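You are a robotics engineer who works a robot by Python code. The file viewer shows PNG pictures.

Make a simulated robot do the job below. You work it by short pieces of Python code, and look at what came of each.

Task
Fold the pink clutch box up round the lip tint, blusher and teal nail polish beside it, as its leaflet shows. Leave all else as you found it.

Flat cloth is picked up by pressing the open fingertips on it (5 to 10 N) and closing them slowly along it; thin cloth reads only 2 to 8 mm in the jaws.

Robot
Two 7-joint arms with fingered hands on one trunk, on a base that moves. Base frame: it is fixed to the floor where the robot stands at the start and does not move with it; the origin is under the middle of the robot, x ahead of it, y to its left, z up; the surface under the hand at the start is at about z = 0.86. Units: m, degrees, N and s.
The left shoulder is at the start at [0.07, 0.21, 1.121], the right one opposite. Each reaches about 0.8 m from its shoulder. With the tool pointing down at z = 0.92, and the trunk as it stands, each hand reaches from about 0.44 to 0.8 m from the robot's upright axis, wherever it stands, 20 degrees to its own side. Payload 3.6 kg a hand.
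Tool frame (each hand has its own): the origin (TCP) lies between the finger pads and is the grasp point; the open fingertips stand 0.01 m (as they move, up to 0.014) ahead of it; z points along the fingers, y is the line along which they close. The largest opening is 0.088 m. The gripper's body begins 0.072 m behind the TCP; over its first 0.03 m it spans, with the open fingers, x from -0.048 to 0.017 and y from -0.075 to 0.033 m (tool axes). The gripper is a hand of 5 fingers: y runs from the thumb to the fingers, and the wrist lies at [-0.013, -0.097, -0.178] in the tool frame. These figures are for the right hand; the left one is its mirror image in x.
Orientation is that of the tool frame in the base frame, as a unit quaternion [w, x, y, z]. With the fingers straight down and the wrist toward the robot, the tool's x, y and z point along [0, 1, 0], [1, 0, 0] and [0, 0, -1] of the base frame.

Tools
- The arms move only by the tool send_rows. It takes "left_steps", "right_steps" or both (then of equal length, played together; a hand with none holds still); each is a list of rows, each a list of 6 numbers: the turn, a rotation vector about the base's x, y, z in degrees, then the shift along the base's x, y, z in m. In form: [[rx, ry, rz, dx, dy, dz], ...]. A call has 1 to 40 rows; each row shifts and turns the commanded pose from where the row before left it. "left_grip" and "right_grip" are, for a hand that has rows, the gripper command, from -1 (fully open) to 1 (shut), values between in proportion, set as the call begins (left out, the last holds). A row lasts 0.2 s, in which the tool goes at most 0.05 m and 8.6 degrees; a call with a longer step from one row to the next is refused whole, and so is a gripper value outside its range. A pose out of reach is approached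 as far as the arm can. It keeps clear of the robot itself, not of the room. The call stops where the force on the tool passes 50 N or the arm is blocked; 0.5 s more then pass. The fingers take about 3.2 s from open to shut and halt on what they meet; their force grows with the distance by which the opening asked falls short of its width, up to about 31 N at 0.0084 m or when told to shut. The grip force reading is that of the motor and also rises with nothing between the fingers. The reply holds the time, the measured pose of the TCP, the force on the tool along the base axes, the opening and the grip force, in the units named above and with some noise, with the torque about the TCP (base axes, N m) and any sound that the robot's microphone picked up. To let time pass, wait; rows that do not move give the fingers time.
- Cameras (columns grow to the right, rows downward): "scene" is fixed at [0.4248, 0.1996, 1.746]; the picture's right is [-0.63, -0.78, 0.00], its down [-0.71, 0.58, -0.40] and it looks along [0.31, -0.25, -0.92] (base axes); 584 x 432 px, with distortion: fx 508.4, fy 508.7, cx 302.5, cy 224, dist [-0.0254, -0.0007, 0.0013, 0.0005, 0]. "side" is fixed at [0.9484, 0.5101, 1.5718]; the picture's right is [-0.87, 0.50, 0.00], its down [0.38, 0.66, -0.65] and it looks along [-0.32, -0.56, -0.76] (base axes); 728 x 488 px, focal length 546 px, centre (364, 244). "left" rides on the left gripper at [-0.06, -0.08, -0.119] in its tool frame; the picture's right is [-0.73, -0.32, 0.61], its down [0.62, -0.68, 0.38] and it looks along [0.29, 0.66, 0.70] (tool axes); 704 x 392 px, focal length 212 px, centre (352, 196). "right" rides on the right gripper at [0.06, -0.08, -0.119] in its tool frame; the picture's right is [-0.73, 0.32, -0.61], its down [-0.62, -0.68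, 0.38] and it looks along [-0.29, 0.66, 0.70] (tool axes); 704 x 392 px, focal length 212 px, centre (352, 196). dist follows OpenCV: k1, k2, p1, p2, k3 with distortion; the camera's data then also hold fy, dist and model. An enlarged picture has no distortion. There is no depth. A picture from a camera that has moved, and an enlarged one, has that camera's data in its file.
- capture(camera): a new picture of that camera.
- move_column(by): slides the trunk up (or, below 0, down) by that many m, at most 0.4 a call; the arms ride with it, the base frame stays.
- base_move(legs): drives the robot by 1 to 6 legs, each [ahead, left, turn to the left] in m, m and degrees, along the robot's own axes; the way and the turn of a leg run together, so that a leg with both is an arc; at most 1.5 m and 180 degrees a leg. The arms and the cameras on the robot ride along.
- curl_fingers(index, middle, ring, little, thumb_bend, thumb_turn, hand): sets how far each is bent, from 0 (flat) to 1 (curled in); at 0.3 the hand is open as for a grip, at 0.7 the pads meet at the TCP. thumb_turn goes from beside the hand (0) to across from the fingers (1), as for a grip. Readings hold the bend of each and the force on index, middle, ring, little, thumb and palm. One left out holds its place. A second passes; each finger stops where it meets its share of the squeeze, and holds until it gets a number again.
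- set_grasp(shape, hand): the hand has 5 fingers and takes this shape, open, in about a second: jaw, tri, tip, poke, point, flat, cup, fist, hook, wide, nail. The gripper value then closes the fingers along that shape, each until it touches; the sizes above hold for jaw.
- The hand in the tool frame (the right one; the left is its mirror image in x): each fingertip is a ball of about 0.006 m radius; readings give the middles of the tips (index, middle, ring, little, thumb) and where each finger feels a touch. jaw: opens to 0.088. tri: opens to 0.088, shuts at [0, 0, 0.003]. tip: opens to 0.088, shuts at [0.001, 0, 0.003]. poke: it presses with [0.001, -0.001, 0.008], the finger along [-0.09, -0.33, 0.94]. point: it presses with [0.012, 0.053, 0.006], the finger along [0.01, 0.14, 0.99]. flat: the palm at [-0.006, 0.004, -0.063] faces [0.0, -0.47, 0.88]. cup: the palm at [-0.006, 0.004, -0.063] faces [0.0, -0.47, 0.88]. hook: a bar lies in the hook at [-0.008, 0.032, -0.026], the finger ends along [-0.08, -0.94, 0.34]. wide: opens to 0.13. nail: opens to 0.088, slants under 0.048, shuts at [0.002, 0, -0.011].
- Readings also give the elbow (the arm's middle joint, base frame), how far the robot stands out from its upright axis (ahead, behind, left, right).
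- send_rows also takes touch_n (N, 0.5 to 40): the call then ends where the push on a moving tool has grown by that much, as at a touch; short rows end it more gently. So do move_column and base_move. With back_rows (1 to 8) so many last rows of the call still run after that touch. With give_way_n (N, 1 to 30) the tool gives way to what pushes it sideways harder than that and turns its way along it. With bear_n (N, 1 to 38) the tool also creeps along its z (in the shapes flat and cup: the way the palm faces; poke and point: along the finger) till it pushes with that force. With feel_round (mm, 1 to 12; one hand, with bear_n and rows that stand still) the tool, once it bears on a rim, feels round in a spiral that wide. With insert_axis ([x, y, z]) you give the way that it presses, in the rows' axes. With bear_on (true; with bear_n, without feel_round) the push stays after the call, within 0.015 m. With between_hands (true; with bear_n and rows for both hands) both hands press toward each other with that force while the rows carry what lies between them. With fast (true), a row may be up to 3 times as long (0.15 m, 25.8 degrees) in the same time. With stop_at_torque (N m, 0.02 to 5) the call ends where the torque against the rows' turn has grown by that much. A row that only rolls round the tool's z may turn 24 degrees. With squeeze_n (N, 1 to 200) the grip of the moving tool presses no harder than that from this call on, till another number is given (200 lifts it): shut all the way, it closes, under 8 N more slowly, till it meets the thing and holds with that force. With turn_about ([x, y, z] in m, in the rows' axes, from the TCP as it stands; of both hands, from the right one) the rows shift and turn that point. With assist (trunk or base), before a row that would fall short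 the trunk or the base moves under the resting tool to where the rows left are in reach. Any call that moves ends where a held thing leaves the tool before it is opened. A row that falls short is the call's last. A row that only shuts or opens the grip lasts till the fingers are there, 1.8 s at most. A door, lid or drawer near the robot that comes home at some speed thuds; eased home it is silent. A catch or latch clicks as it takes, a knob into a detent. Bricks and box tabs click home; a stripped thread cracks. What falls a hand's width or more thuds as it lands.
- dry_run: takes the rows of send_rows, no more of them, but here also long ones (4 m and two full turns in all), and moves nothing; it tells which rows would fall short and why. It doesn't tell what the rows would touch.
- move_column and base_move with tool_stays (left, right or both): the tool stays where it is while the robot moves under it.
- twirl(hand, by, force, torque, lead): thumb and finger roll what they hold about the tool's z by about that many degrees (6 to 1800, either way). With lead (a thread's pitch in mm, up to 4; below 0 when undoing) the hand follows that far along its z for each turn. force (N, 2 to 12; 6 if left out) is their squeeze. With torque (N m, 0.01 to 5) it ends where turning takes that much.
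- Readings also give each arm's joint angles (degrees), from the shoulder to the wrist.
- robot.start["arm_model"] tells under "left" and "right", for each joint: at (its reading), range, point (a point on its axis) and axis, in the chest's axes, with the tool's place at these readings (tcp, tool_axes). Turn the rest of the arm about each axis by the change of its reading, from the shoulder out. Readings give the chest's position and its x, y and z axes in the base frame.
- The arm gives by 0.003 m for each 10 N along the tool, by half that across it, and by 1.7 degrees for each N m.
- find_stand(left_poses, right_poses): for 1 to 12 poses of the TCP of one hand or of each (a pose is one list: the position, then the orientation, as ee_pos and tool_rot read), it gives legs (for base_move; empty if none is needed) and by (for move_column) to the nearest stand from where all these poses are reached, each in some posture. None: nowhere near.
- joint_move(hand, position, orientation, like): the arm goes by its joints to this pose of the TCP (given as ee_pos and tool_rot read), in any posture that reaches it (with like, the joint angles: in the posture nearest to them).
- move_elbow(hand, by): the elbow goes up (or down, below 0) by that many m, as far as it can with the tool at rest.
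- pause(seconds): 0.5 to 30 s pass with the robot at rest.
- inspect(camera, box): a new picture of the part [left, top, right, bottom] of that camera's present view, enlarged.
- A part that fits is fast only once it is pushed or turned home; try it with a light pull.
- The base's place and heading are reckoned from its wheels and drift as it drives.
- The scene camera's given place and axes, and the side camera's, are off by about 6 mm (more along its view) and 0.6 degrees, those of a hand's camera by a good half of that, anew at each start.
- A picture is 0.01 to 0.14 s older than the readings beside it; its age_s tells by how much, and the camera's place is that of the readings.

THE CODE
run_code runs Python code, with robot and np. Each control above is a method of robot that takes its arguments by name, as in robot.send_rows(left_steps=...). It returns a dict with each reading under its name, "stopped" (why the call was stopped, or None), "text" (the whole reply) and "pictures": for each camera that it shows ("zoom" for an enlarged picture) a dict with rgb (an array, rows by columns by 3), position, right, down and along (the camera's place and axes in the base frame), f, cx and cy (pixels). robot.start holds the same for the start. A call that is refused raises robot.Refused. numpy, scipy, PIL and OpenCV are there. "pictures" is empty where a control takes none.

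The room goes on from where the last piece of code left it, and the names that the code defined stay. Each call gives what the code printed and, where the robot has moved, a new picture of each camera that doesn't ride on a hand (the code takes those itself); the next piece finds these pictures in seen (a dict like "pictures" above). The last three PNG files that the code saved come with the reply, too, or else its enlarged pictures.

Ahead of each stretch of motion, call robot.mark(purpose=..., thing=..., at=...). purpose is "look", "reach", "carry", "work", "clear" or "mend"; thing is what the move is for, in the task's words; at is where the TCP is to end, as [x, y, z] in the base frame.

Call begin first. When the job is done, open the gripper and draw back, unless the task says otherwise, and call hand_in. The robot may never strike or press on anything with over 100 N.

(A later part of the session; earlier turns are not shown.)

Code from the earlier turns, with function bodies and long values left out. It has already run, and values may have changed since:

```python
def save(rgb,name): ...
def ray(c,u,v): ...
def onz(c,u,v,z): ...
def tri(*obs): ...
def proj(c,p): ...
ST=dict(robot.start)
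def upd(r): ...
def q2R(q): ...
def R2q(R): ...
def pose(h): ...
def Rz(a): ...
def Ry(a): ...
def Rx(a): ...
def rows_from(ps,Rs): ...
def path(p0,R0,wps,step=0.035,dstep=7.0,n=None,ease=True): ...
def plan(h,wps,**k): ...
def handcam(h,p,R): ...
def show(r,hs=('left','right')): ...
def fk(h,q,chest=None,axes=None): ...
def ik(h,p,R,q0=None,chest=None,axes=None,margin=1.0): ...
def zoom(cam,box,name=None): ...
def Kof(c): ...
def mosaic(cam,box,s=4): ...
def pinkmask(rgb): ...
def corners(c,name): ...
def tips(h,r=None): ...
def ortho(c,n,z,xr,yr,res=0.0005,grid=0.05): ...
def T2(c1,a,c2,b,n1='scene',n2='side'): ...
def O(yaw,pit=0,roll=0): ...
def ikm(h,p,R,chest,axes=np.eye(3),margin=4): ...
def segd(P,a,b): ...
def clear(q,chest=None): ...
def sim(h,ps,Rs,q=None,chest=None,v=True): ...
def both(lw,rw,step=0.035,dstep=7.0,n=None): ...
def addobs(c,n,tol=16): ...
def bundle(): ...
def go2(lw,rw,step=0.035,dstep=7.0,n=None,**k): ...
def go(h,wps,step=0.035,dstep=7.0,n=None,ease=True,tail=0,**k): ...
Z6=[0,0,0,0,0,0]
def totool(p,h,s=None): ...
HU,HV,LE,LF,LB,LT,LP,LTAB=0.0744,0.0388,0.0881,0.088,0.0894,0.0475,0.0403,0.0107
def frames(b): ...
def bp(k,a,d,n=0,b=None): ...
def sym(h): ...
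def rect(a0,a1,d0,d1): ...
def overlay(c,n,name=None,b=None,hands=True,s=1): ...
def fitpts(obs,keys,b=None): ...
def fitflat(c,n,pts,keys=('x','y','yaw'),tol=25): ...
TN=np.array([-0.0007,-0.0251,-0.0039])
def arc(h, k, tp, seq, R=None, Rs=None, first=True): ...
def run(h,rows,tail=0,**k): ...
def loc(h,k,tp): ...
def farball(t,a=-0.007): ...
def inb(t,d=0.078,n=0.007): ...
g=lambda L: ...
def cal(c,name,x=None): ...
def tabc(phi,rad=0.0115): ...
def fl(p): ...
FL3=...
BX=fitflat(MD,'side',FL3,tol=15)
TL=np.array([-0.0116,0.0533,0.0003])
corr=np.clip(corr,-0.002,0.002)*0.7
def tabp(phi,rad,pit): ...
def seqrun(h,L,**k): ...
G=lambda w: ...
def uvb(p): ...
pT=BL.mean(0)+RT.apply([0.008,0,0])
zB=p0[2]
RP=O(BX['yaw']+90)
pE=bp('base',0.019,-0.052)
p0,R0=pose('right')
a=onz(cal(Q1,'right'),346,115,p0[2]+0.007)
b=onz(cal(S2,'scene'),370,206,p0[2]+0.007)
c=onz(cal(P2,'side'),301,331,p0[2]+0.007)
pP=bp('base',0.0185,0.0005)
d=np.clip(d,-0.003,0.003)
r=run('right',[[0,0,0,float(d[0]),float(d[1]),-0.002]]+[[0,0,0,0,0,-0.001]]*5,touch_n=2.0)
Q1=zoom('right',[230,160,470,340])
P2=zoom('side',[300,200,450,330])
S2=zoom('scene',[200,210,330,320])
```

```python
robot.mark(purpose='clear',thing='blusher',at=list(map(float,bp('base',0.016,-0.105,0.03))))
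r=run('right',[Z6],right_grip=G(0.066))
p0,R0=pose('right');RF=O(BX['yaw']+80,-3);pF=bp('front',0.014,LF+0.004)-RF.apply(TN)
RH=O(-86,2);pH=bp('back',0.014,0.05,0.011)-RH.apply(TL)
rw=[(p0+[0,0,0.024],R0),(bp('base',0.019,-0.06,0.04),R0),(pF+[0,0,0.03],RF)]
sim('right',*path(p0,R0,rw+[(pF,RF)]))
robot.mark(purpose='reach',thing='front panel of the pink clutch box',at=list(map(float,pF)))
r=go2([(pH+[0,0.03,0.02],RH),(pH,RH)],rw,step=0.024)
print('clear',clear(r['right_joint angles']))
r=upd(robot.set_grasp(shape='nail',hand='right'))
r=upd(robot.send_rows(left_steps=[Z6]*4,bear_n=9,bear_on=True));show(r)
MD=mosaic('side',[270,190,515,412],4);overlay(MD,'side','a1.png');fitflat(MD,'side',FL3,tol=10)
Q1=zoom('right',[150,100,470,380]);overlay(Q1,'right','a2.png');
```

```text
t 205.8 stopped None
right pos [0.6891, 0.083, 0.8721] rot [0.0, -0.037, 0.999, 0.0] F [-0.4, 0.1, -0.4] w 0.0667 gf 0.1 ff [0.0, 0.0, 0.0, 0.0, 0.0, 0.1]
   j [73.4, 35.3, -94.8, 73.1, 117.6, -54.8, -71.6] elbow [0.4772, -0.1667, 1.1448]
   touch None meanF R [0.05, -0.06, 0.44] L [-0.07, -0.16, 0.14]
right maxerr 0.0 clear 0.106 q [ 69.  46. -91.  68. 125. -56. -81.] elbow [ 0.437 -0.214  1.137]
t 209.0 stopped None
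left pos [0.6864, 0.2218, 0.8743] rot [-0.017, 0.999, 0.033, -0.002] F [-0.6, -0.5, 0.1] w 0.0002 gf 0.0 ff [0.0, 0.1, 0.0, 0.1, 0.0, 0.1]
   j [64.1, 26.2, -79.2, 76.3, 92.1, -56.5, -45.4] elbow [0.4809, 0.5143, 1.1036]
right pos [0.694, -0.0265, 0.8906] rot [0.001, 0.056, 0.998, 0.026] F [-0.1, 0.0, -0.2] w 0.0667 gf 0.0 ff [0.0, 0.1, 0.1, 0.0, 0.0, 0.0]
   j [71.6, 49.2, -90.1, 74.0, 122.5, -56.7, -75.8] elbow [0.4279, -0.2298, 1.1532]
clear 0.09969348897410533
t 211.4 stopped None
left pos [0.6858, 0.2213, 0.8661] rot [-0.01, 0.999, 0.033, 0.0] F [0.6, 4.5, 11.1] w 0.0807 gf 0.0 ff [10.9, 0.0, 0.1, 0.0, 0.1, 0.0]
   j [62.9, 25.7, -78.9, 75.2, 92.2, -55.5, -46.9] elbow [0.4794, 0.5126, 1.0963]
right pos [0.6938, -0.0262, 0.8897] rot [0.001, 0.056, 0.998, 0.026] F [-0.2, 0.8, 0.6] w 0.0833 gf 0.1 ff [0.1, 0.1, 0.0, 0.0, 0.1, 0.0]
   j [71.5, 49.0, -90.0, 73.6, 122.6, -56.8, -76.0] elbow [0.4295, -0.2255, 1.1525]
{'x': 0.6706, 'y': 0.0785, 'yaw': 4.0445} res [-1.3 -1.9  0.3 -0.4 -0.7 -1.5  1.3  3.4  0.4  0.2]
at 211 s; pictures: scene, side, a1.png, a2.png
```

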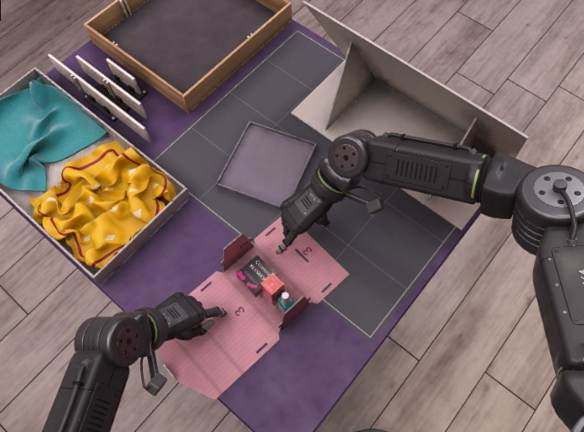

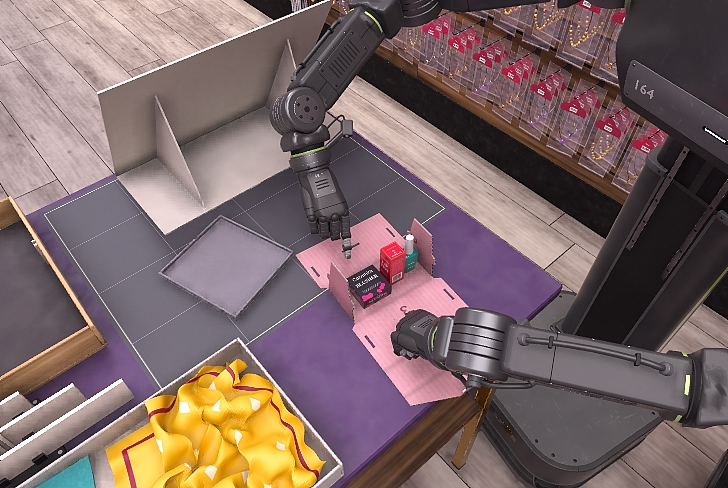

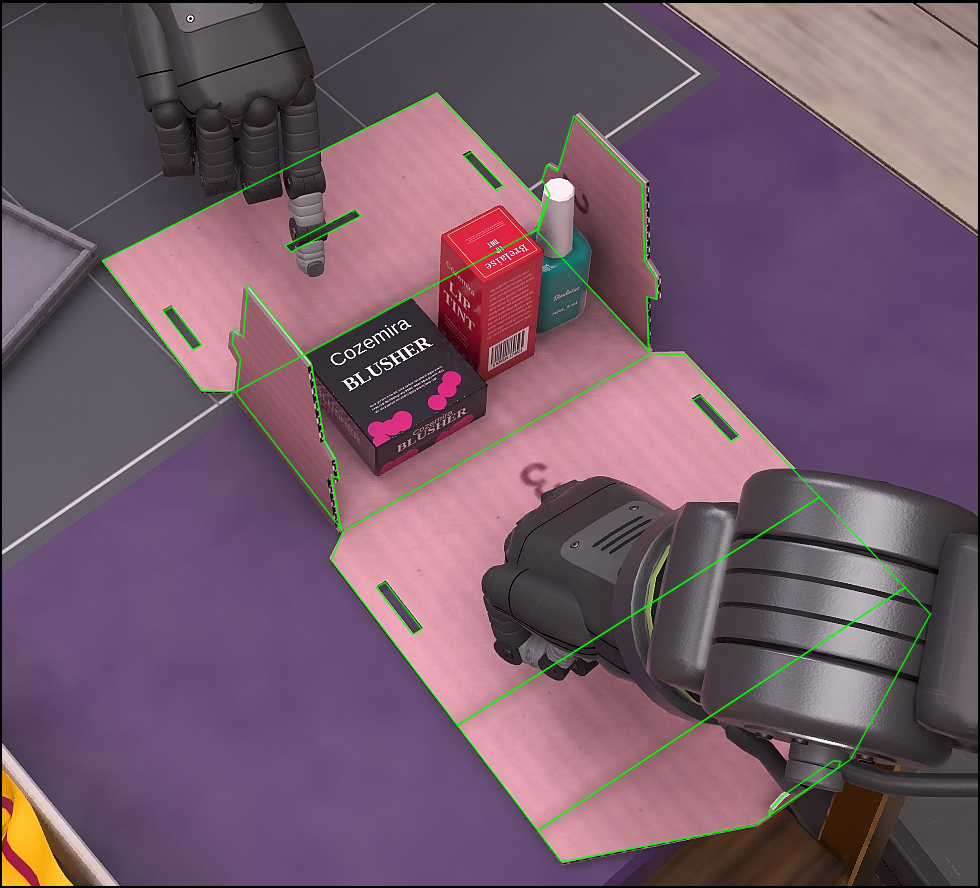

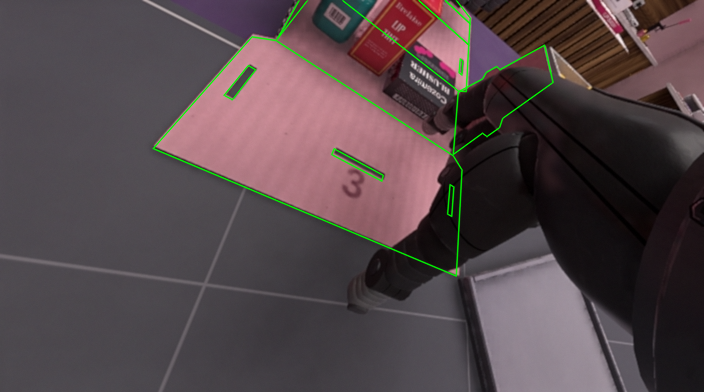

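```python
p0,R0=pose('right');pF=bp('front',0.014,LF+0.0035)-RF.apply(TN)
L=[(p0+(pF+[0,0,0.001]-p0)*s,RF) for s in (0.08,0.18,0.3,0.42,0.55,0.68,0.8,0.92,1.0)]
r=seqrun('right',L,right_grip=0.0,squeeze_n=200,tail=1);print(loc('right','front',TN),r['right_fingertips'][4],'clear',clear(r['right_joint angles']))
r=run('right',[Z6]*4,bear_n=3);lc=loc('right','front',TN);print(lc)
Q1=zoom('right',[280,220,420,330]);overlay(Q1,'right','a1.png');
```

```text
t 213.8 stopped None
right pos [0.6967, -0.0237, 0.8596] rot [0.004, 0.052, 0.998, 0.028] F [-0.3, -0.2, 0.7] w 0.043 gf 0.0 ff [0.1, 0.0, 0.0, 0.0, 0.0, 0.0]
   j [67.6, 46.3, -88.8, 69.0, 123.1, -55.9, -80.4] elbow [0.4343, -0.2157, 1.1358]
   touch None meanF R None L None
{'ang': 0.4, 'r': 0.0901, 'a': 0.0152} [0.0003, -0.0282, -0.0114] clear 0.11151014614893258
t 215.0 stopped None
right pos [0.6967, -0.0243, 0.8568] rot [0.004, 0.052, 0.998, 0.028] F [-1.5, -0.2, 1.4] w 0.043 gf 0.0 ff [0.0, 0.1, 0.0, 0.0, 2.1, 0.1]
   j [67.3, 46.1, -88.7, 68.6, 123.1, -55.8, -80.7] elbow [0.4309, -0.2105, 1.1338]
   touch [None, None, None, None, [-0.0032, -0.0249, -0.004]] meanF R [-0.26, -0.34, 0.33] L [-0.27, 0.84, 8.92]
{'ang': -1.4, 'r': 0.0908, 'a': 0.0152}
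at 215 s; pictures: scene, side, a1.png
```

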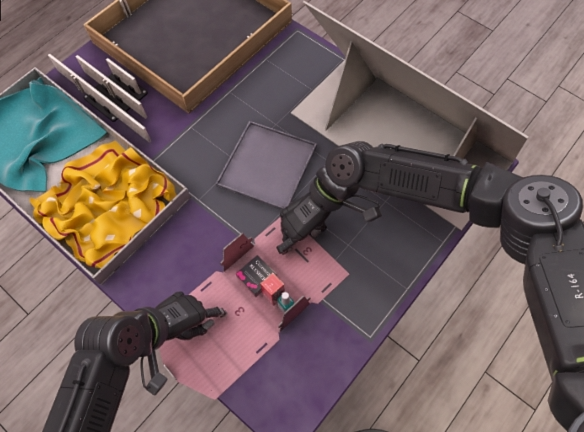

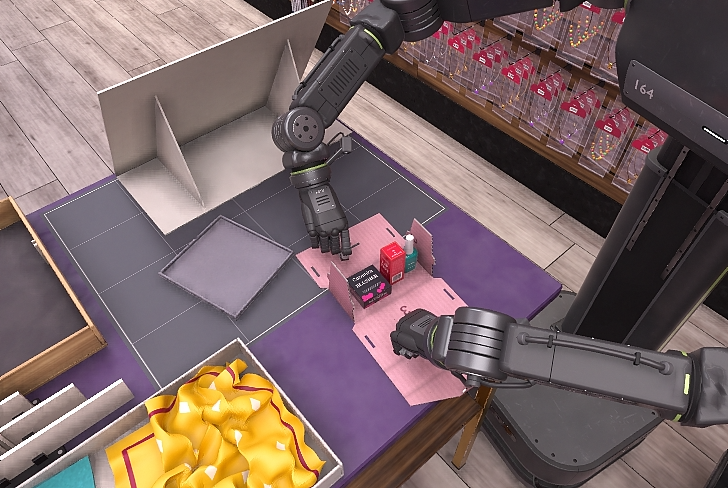

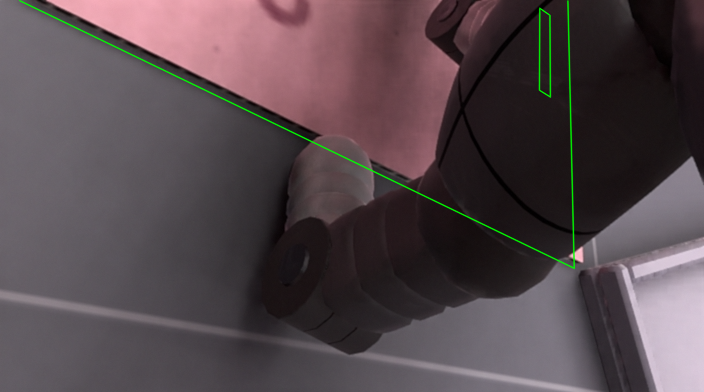

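```python
robot.mark(purpose='work',thing='front panel of the pink clutch box',at=list(map(float,bp('front',0.015,0.085,0,dict(BX,front=80))-RF.apply(TN))))
o,U,V,Wz=frames(BX)['base']
r=run('right',[[0,0,0,*map(float,V*0.0015)]]*5+[Z6],bear_n=3);print(loc('right','front',TN))
Q1=zoom('right',[280,220,420,330]);overlay(Q1,'right','a1.png')
th=np.radians([0,3,7,12,18]);rad=np.array([0.0875,0.0872,0.0871,0.087,0.087])
pp=np.outer(-rad*np.cos(th),V)+np.outer(rad*np.sin(th),Wz)
r=run('right',[[0,0,0,*map(float,d)] for d in np.diff(pp,axis=0)],tail=2);print(loc('right','front',TN))
Q1=zoom('right',[280,220,420,330]);overlay(Q1,'right','a2.png',dict(BX,front=18))
MD=mosaic('side',[270,190,515,412],4);overlay(MD,'side','a3.png',dict(BX,front=18));
```

```text
t 216.9 stopped None
right pos [0.6956, -0.0193, 0.8571] rot [0.005, 0.051, 0.998, 0.028] F [0.7, -4.7, 4.7] w 0.0444 gf 0.0 ff [0.1, 0.1, 0.1, 0.0, 8.0, 0.0]
   j [67.3, 45.8, -88.7, 69.2, 122.4, -55.3, -79.7] elbow [0.4352, -0.2138, 1.1343]
   touch [None, None, None, None, [0.001, -0.0248, -0.0049]] meanF R None L None
{'ang': -1.3, 'r': 0.0857, 'a': 0.0145}
t 218.7 stopped None
right pos [0.6946, -0.0144, 0.8833] rot [0.004, 0.051, 0.998, 0.027] F [-0.4, -6.5, 0.7] w 0.0444 gf 0.0 ff [0.1, 0.1, 0.0, 0.0, 6.2, 0.0]
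   j [69.8, 47.6, -88.4, 73.7, 120.8, -56.1, -75.3] elbow [0.4333, -0.2212, 1.1455]
   touch [None, None, None, None, [0.0055, -0.027, -0.0055]] meanF R [0.13, -5.24, 0.51] L [0.06, 2.09, 9.98]
{'ang': 16.8, 'r': 0.0843, 'a': 0.0138}
at 219 s; pictures: scene, side, a1.png, a2.png, a3.png
```

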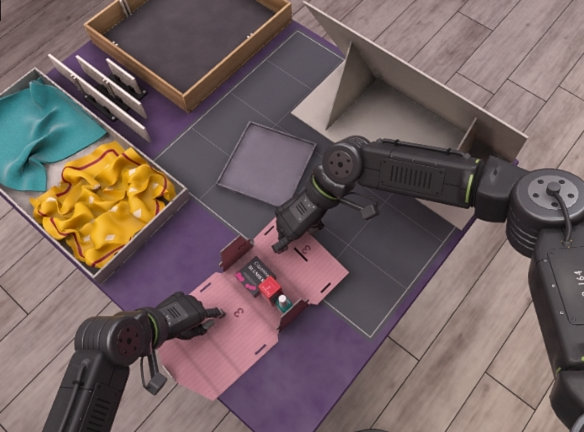

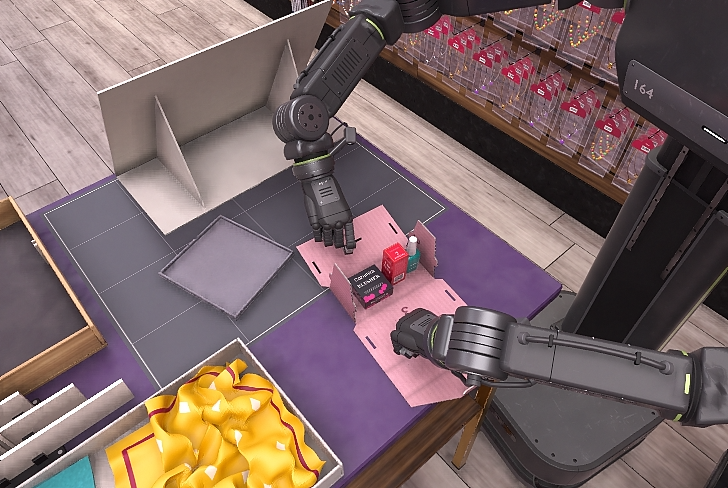

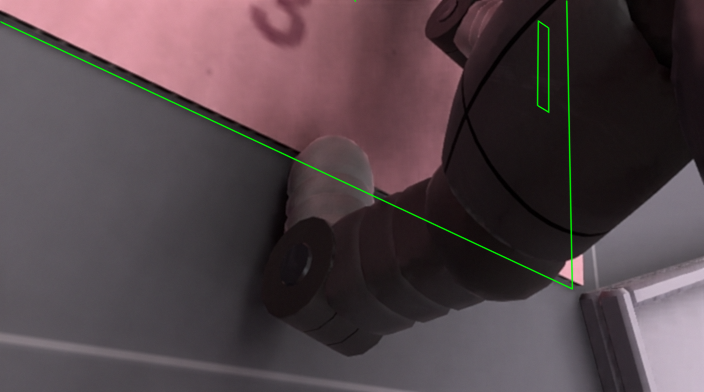

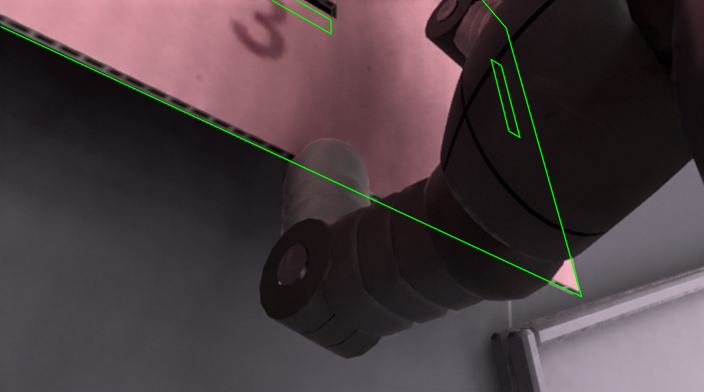

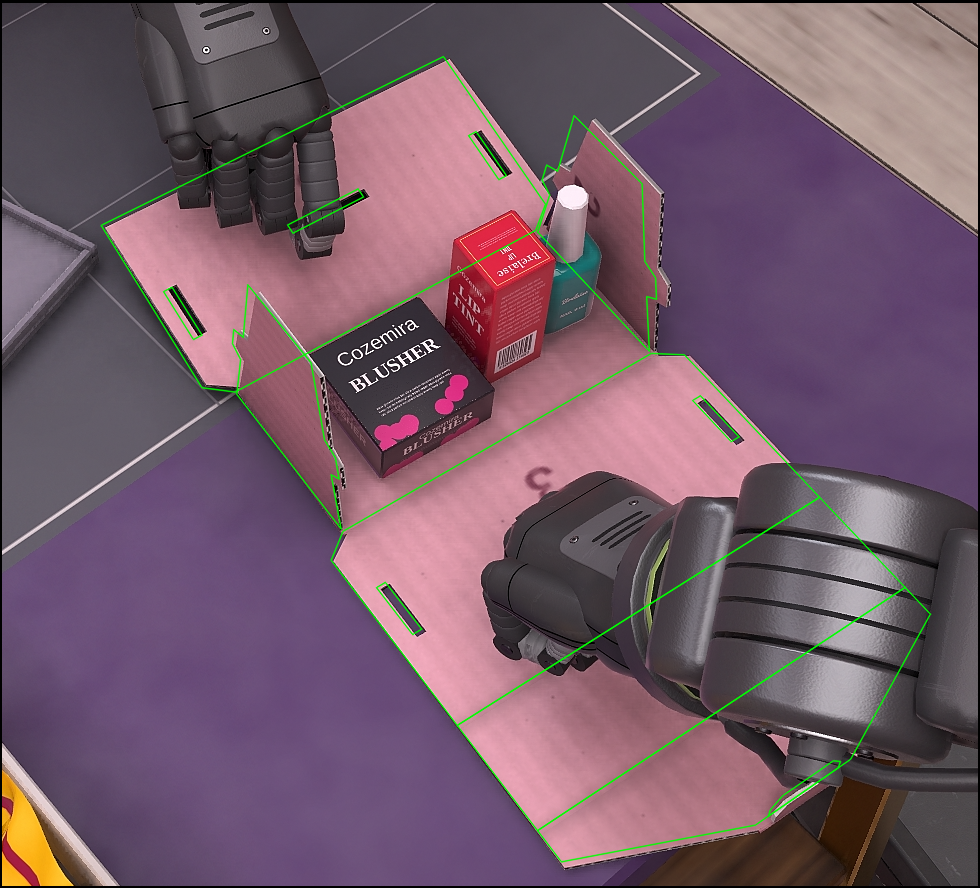

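```python
seq=[(t,0.0138,0.0845,0) for t in (20,24,29,35,42,48)]
r=run('right',arc('right','front',TN,seq),tail=1);print(loc('right','front',TN))
Q1=zoom('right',[280,220,420,330]);overlay(Q1,'right','a2.png',dict(BX,front=49))
MD=mosaic('side',[270,190,515,412],4);overlay(MD,'side','a3.png',dict(BX,front=49));
```

```text
t 220.8 stopped None
right pos [0.6941, 0.0104, 0.9218] rot [0.005, 0.052, 0.998, 0.027] F [-1.0, -3.3, 3.3] w 0.0443 gf 0.0 ff [0.1, 0.1, 0.0, 0.1, 3.9, 0.0]
   j [73.7, 48.0, -88.1, 79.5, 118.1, -56.6, -67.2] elbow [0.4388, -0.2209, 1.159]
   touch [None, None, None, None, [-0.0022, -0.0236, -0.0044]] meanF R None L None
{'ang': 48.3, 'r': 0.0841, 'a': 0.0149}
at 221 s; pictures: scene, side, a2.png, a3.png
```

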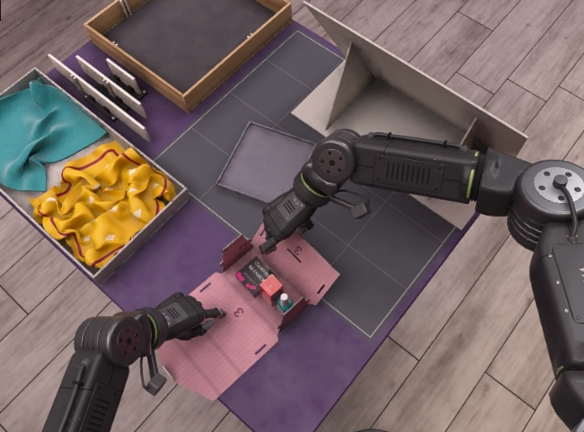

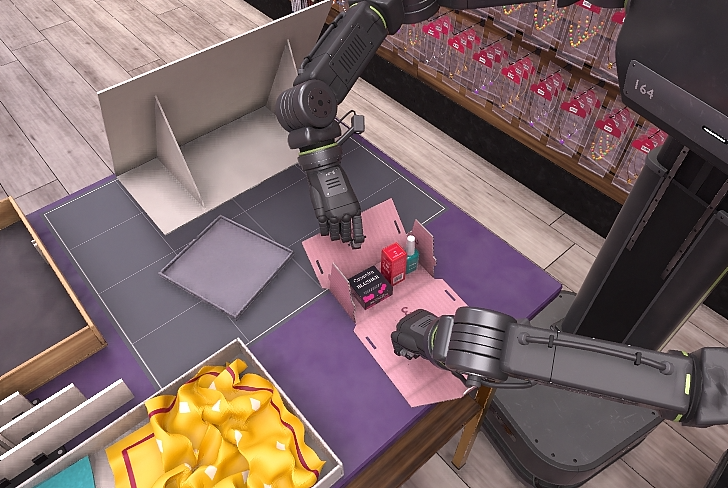

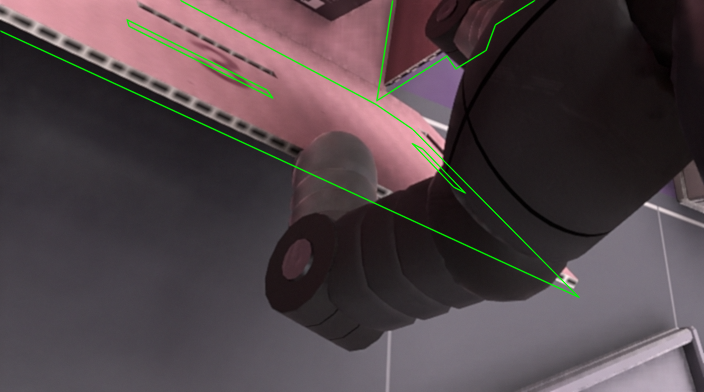

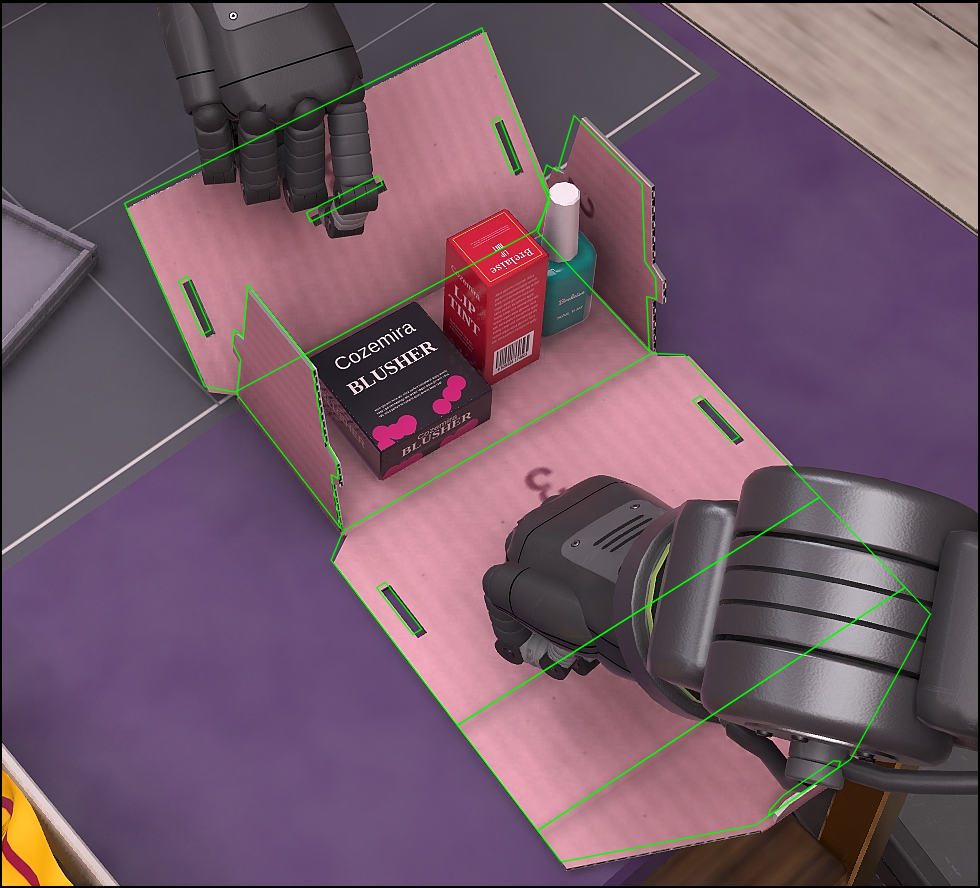

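```python
FL4=[('flap',.085,.0135,0),('back',.085,.008,0),('back',-.085,.008,0),('flap',.0218,LP,0)]
BX['front']=49;BX=fitflat(MD,'side',FL4,tol=12);print(loc('right','front',TN))
r0=loc('right','front',TN)['r']
seq=[(t,0.0145,np.interp(t,[48,88],[r0,r0-0.0012]),0) for t in (53,60,68,76,83,87)]
r=run('right',arc('right','front',TN,seq),tail=1);print(loc('right','front',TN))
MR=mosaic('right',[60,120,480,392],3);overlay(MR,'right','a2.png',dict(BX,front=88))
MD=mosaic('side',[300,190,470,340],5);overlay(MD,'side','a3.png',dict(BX,front=88));
L1=robot.capture(camera='left')['pictures']['left'];save(L1['rgb'],'a1.png')
```

```text
{'x': 0.67, 'y': 0.081, 'yaw': 3.9191} res [-0.4 -2.1  1.6  2.5 -0.   1.6 -1.1 -0.9]
{'ang': 47.1, 'r': 0.0857, 'a': 0.0156}
t 222.8 stopped None
right pos [0.6907, 0.0663, 0.9436] rot [0.004, 0.051, 0.998, 0.024] F [0.7, -1.4, 7.1] w 0.044 gf 0.2 ff [0.1, 0.1, 0.0, 0.0, 7.0, 0.0]
   j [78.2, 44.0, -91.0, 84.4, 115.2, -53.3, -57.1] elbow [0.4546, -0.2073, 1.1707]
   touch [None, None, None, None, [-0.0021, -0.024, -0.0053]] meanF R None L None
{'ang': 88.5, 'r': 0.0848, 'a': 0.0161}
at 223 s; pictures: scene, side, a2.png, a3.png, a1.png
```

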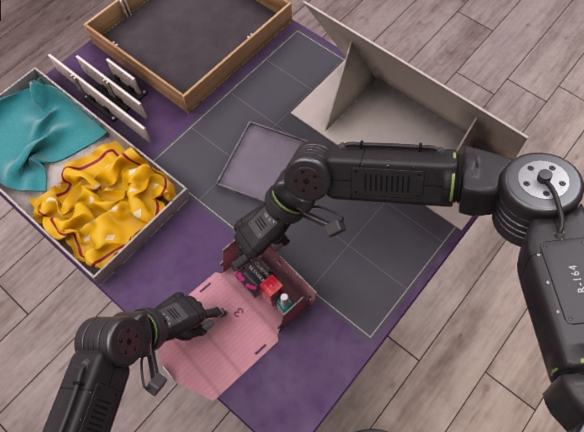

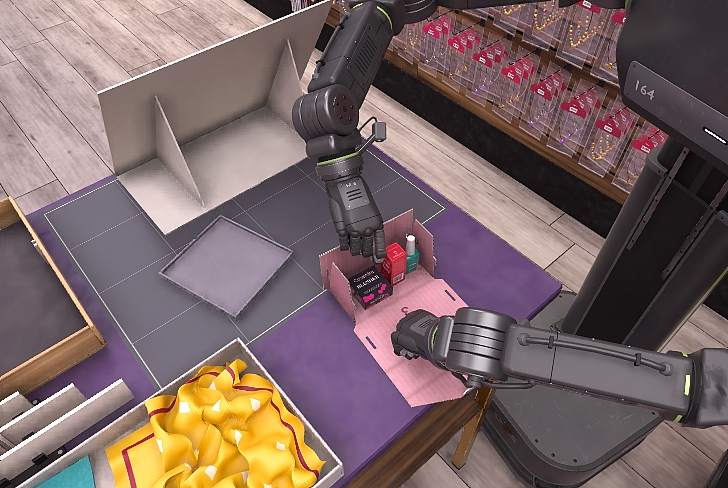

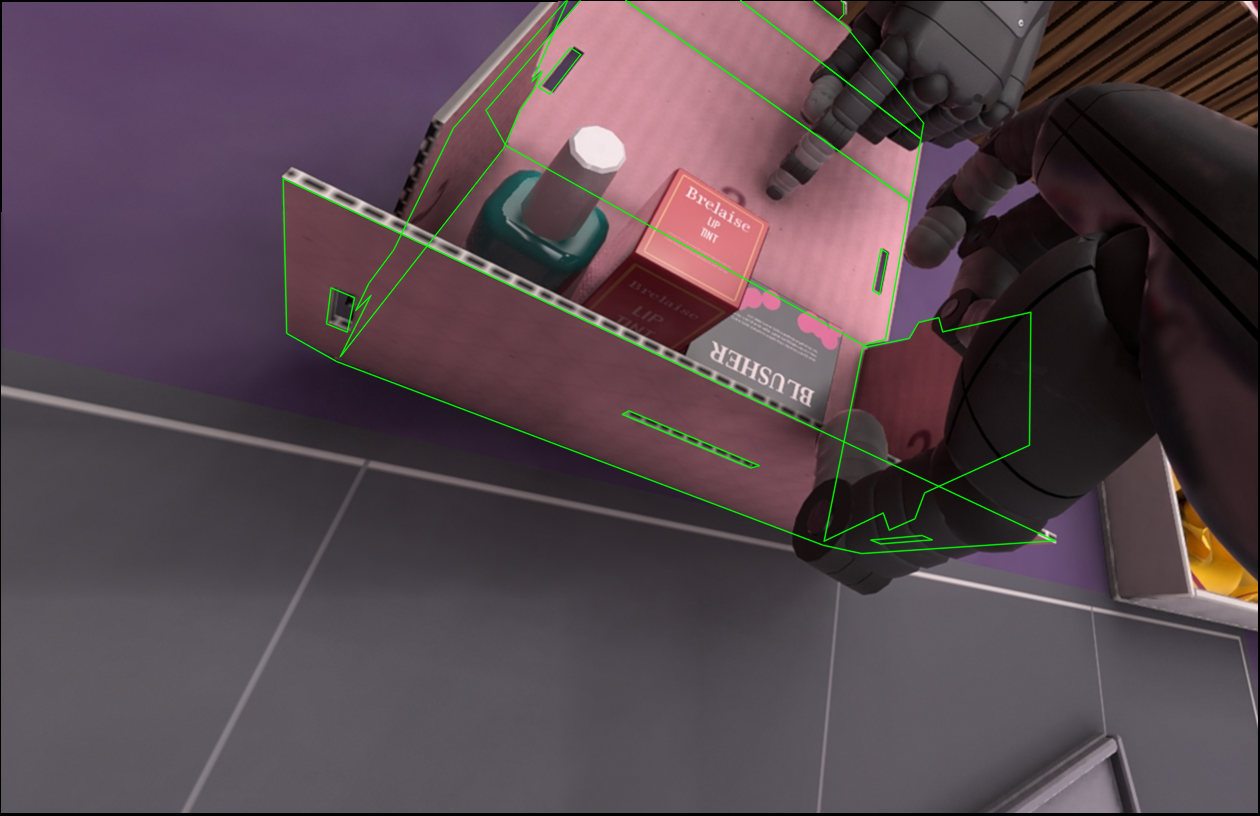

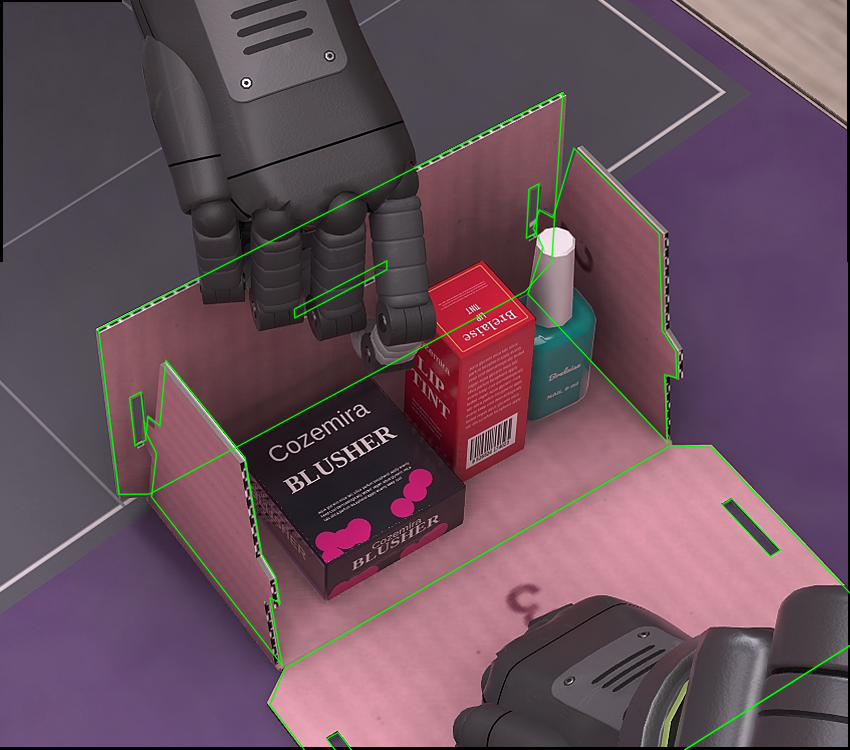

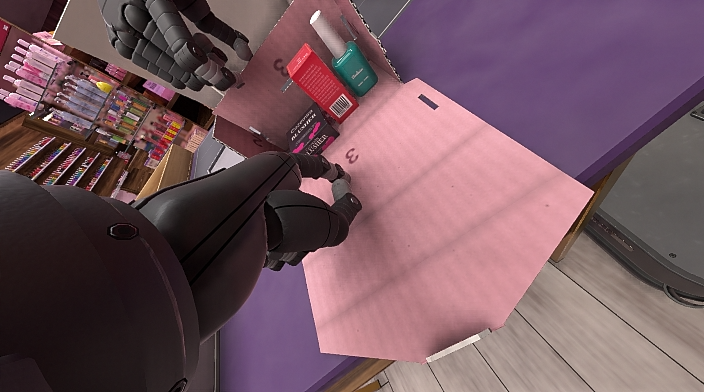

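```python
def snd(r): return [l for l in r['text'].split('\n') if any(w in l.lower() for w in('sound','click','heard','thud','crack'))]
robot.mark(purpose='work',thing='front panel of the pink clutch box',at=list(map(float,bp('front',0.016,0.085,0,dict(BX,front=102))-RF.apply(TN))))
seq=[(t,0.016,0.0848,0) for t in (91,93.5,96,98)]
r=run('right',arc('right','front',TN,seq),tail=2);print(loc('right','front',TN),snd(r))
Q1=zoom('right',[100,130,300,270]);overlay(Q1,'right','a2.png',dict(BX,front=98));save(Q1['rgb'],'a2.png')
MD=mosaic('side',[300,190,470,340],5);overlay(MD,'side','a3.png',dict(BX,front=98));
S1=zoom('scene',[205,225,335,340],'a1.png')
```

```text
t 224.7 stopped None
right pos [0.689, 0.0789, 0.9455] rot [0.004, 0.05, 0.998, 0.024] F [2.7, -0.9, 6.2] w 0.0443 gf 0.1 ff [0.0, 0.1, 0.0, 0.0, 6.1, 0.1]
   j [78.4, 42.7, -91.2, 85.2, 114.0, -52.4, -54.9] elbow [0.4583, -0.2037, 1.1722]
   touch [None, None, None, None, [-0.003, -0.0245, -0.0051]] meanF R [1.6, -0.12, 7.21] L [-0.18, -0.1, 8.0]
{'ang': 96.8, 'r': 0.0873, 'a': 0.0153} []
at 225 s; pictures: scene, side, a2.png, a3.png, a1.png
```

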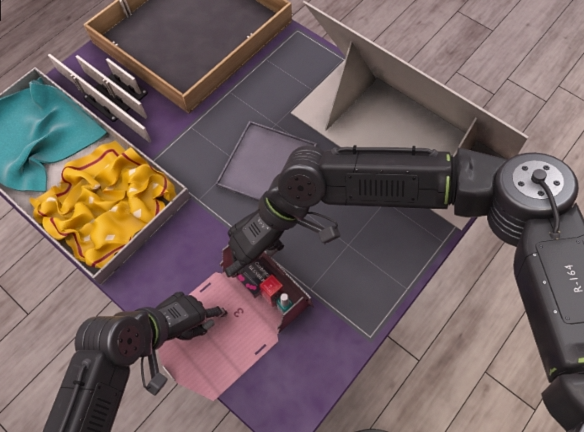

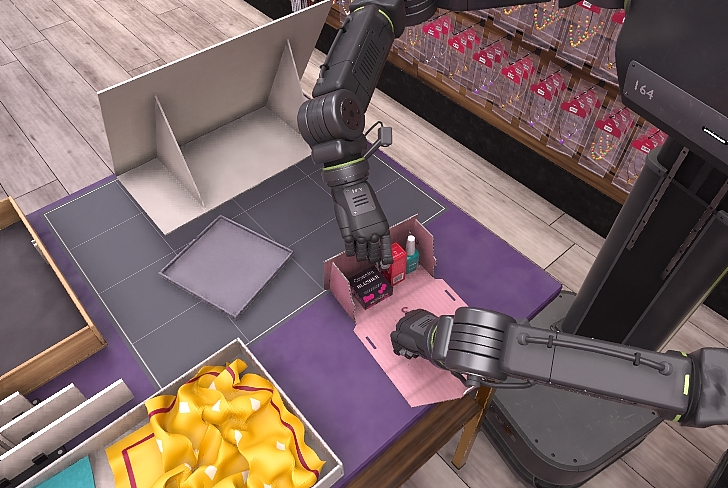

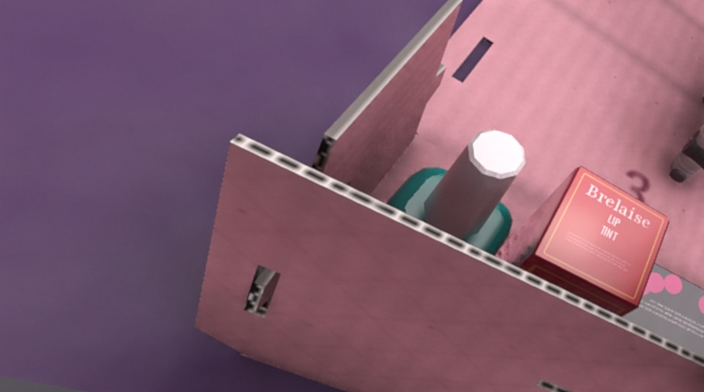

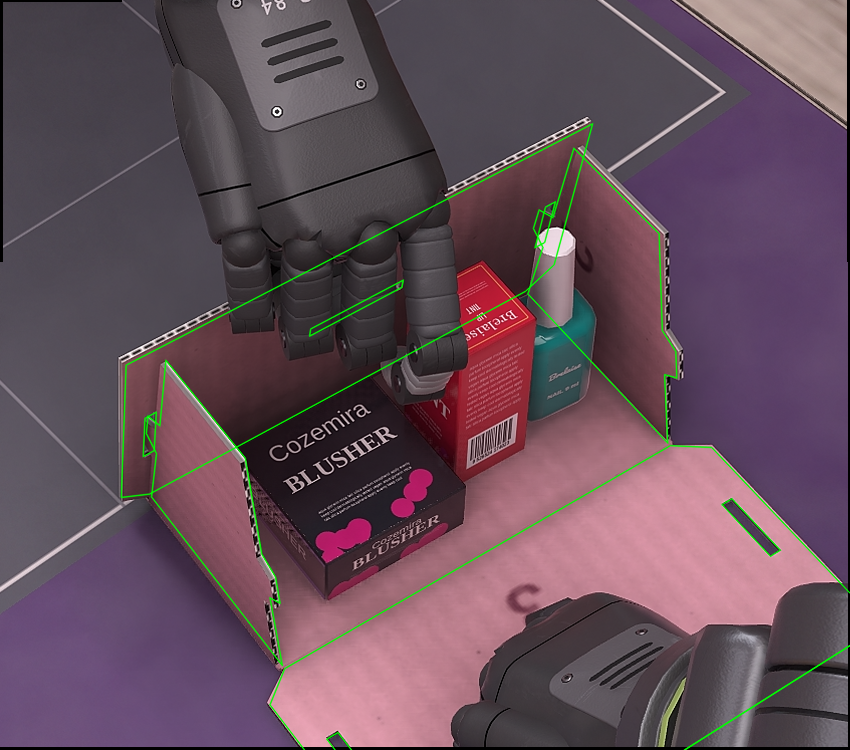

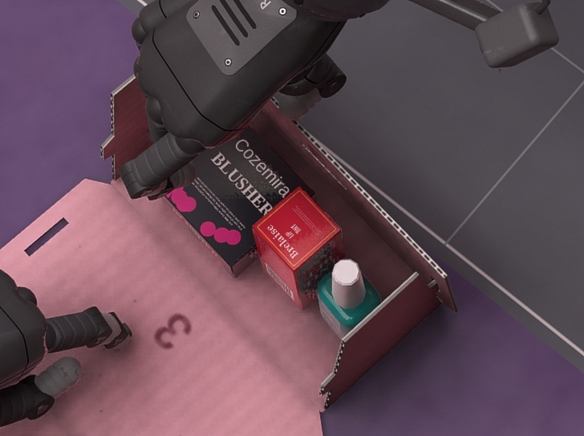

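```python
rows=[[0,0,0,*map(float,V*0.002+[0,0,-0.00035])]]*5
r=run('right',rows,tail=2);print(loc('right','front',TN),snd(r));print([k for k in r if k not in robot.start])
Q1=zoom('right',[100,130,300,270],'a2.png')
MD=mosaic('side',[300,190,470,340],5);overlay(MD,'side','a3.png',dict(BX,front=101.5));
S1=zoom('scene',[205,225,335,340],'a1.png')
```

```text
t 226.3 stopped None
right pos [0.688, 0.0884, 0.9447] rot [0.004, 0.051, 0.998, 0.023] F [1.3, -1.4, 6.0] w 0.0436 gf 0.0 ff [0.1, 0.0, 0.0, 0.0, 6.9, 0.0]
   j [78.4, 41.6, -91.4, 85.2, 113.1, -51.8, -53.5] elbow [0.4656, -0.1974, 1.1696]
   touch [None, None, None, None, [-0.0011, -0.0303, -0.0049]] meanF R [0.85, -2.09, 7.7] L [0.27, -0.37, 9.77]
{'ang': 103.1, 'r': 0.0882, 'a': 0.0149} ['heard: click, click']
['left_mean force', 'left_still pressing with', 'left_touch', 'right_mean force', 'right_touch', "right joints allow a turn about the tool's z of", 'heard']
at 226 s; pictures: scene, side, a2.png, a3.png, a1.png
```

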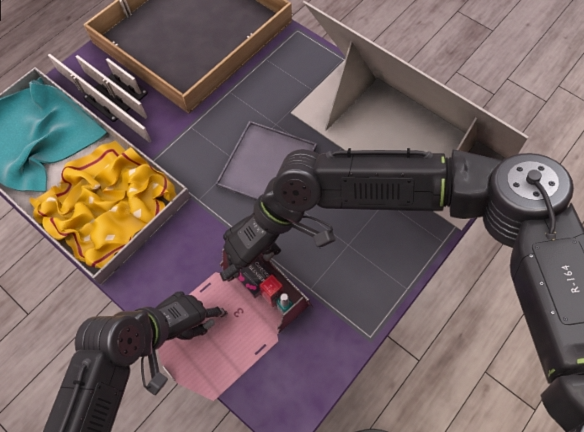

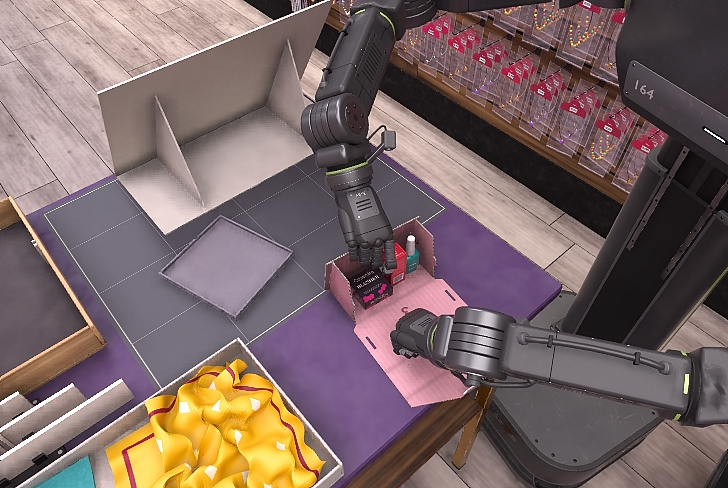

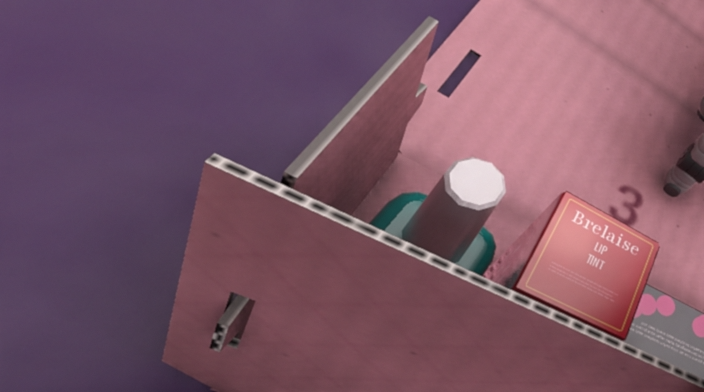

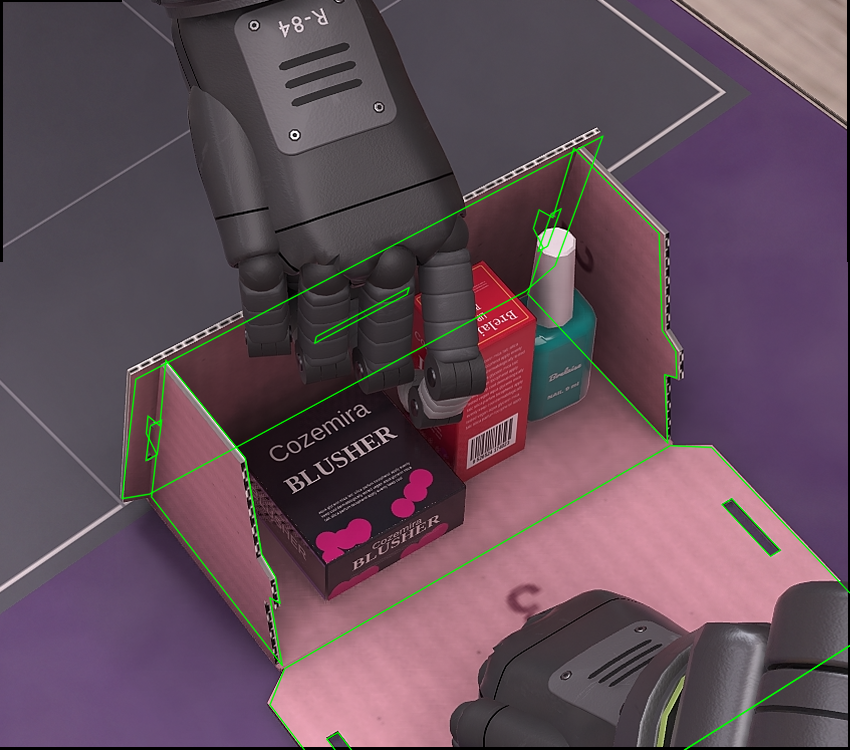

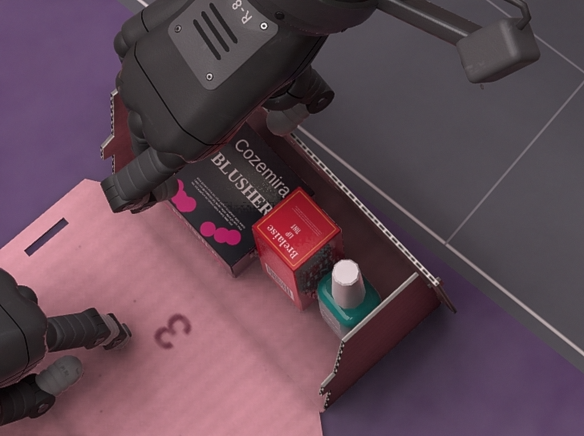

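```python
BX['front']=100.3
LL=LB+LT+LP;RL=O(-76,-45)
def backp(t,d,n=-0.008,R=None,a=0.0):
    R=RL if R is None else R
    return bp('back',a,d,n,dict(BX,back=t))-R.apply(TL)-corr,R
pS=backp(0,LL+0.013,-0.010)[0];p0,R0=pose('left')
robot.mark(purpose='reach',thing='back panel of the pink clutch box',at=list(map(float,pS)))
wps=[(p0+[0,0.005,0.03],R0),backp(0,LL-0.01,0.04,O(-80,-25)),backp(0,LL+0.018,0.018,O(-77,-41)),(pS+[0,0,0.003],RL)]
sim('left',*path(p0,R0,wps))
r=go('left',wps,step=0.028,tail=2);print(uvb(tips('left')[0]+corr),uvb(bp('tab',0,0)),ST['left_fingertips'][0],ST['right_finger forces'],snd(r))
P2=zoom('side',[440,370,530,430]);overlay(P2,'side','a2.png');S2=zoom('scene',[125,350,205,409]);overlay(S2,'scene','a3.png');
MD=mosaic('side',[300,190,470,340],4);overlay(MD,'side','a1.png');
```

```text
left maxerr 0.0 clear None q [  27.   36.  -42.   59.  140.  -64. -111.] elbow [0.359 0.57  1.001]
t 229.2 stopped None
left pos [0.6578, 0.3532, 0.8124] rot [0.372, 0.92, 0.118, 0.045] F [-0.2, 0.2, -0.3] w 0.0 gf 0.0 ff [0.0, 0.2, 0.0, 0.0, 0.0, 0.1]
   j [27.2, 36.4, -42.8, 60.2, 139.8, -62.9, -110.0] elbow [0.3589, 0.5752, 1.003]
[ 0.0015  0.2311 -0.0127] [-0.     0.216  0.   ] [-0.0125, 0.0528, 0.0005] [0.0, 0.1, 0.0, 0.0, 6.7, 0.0] []
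at 229 s; pictures: scene, side, a2.png, a3.png, a1.png
```

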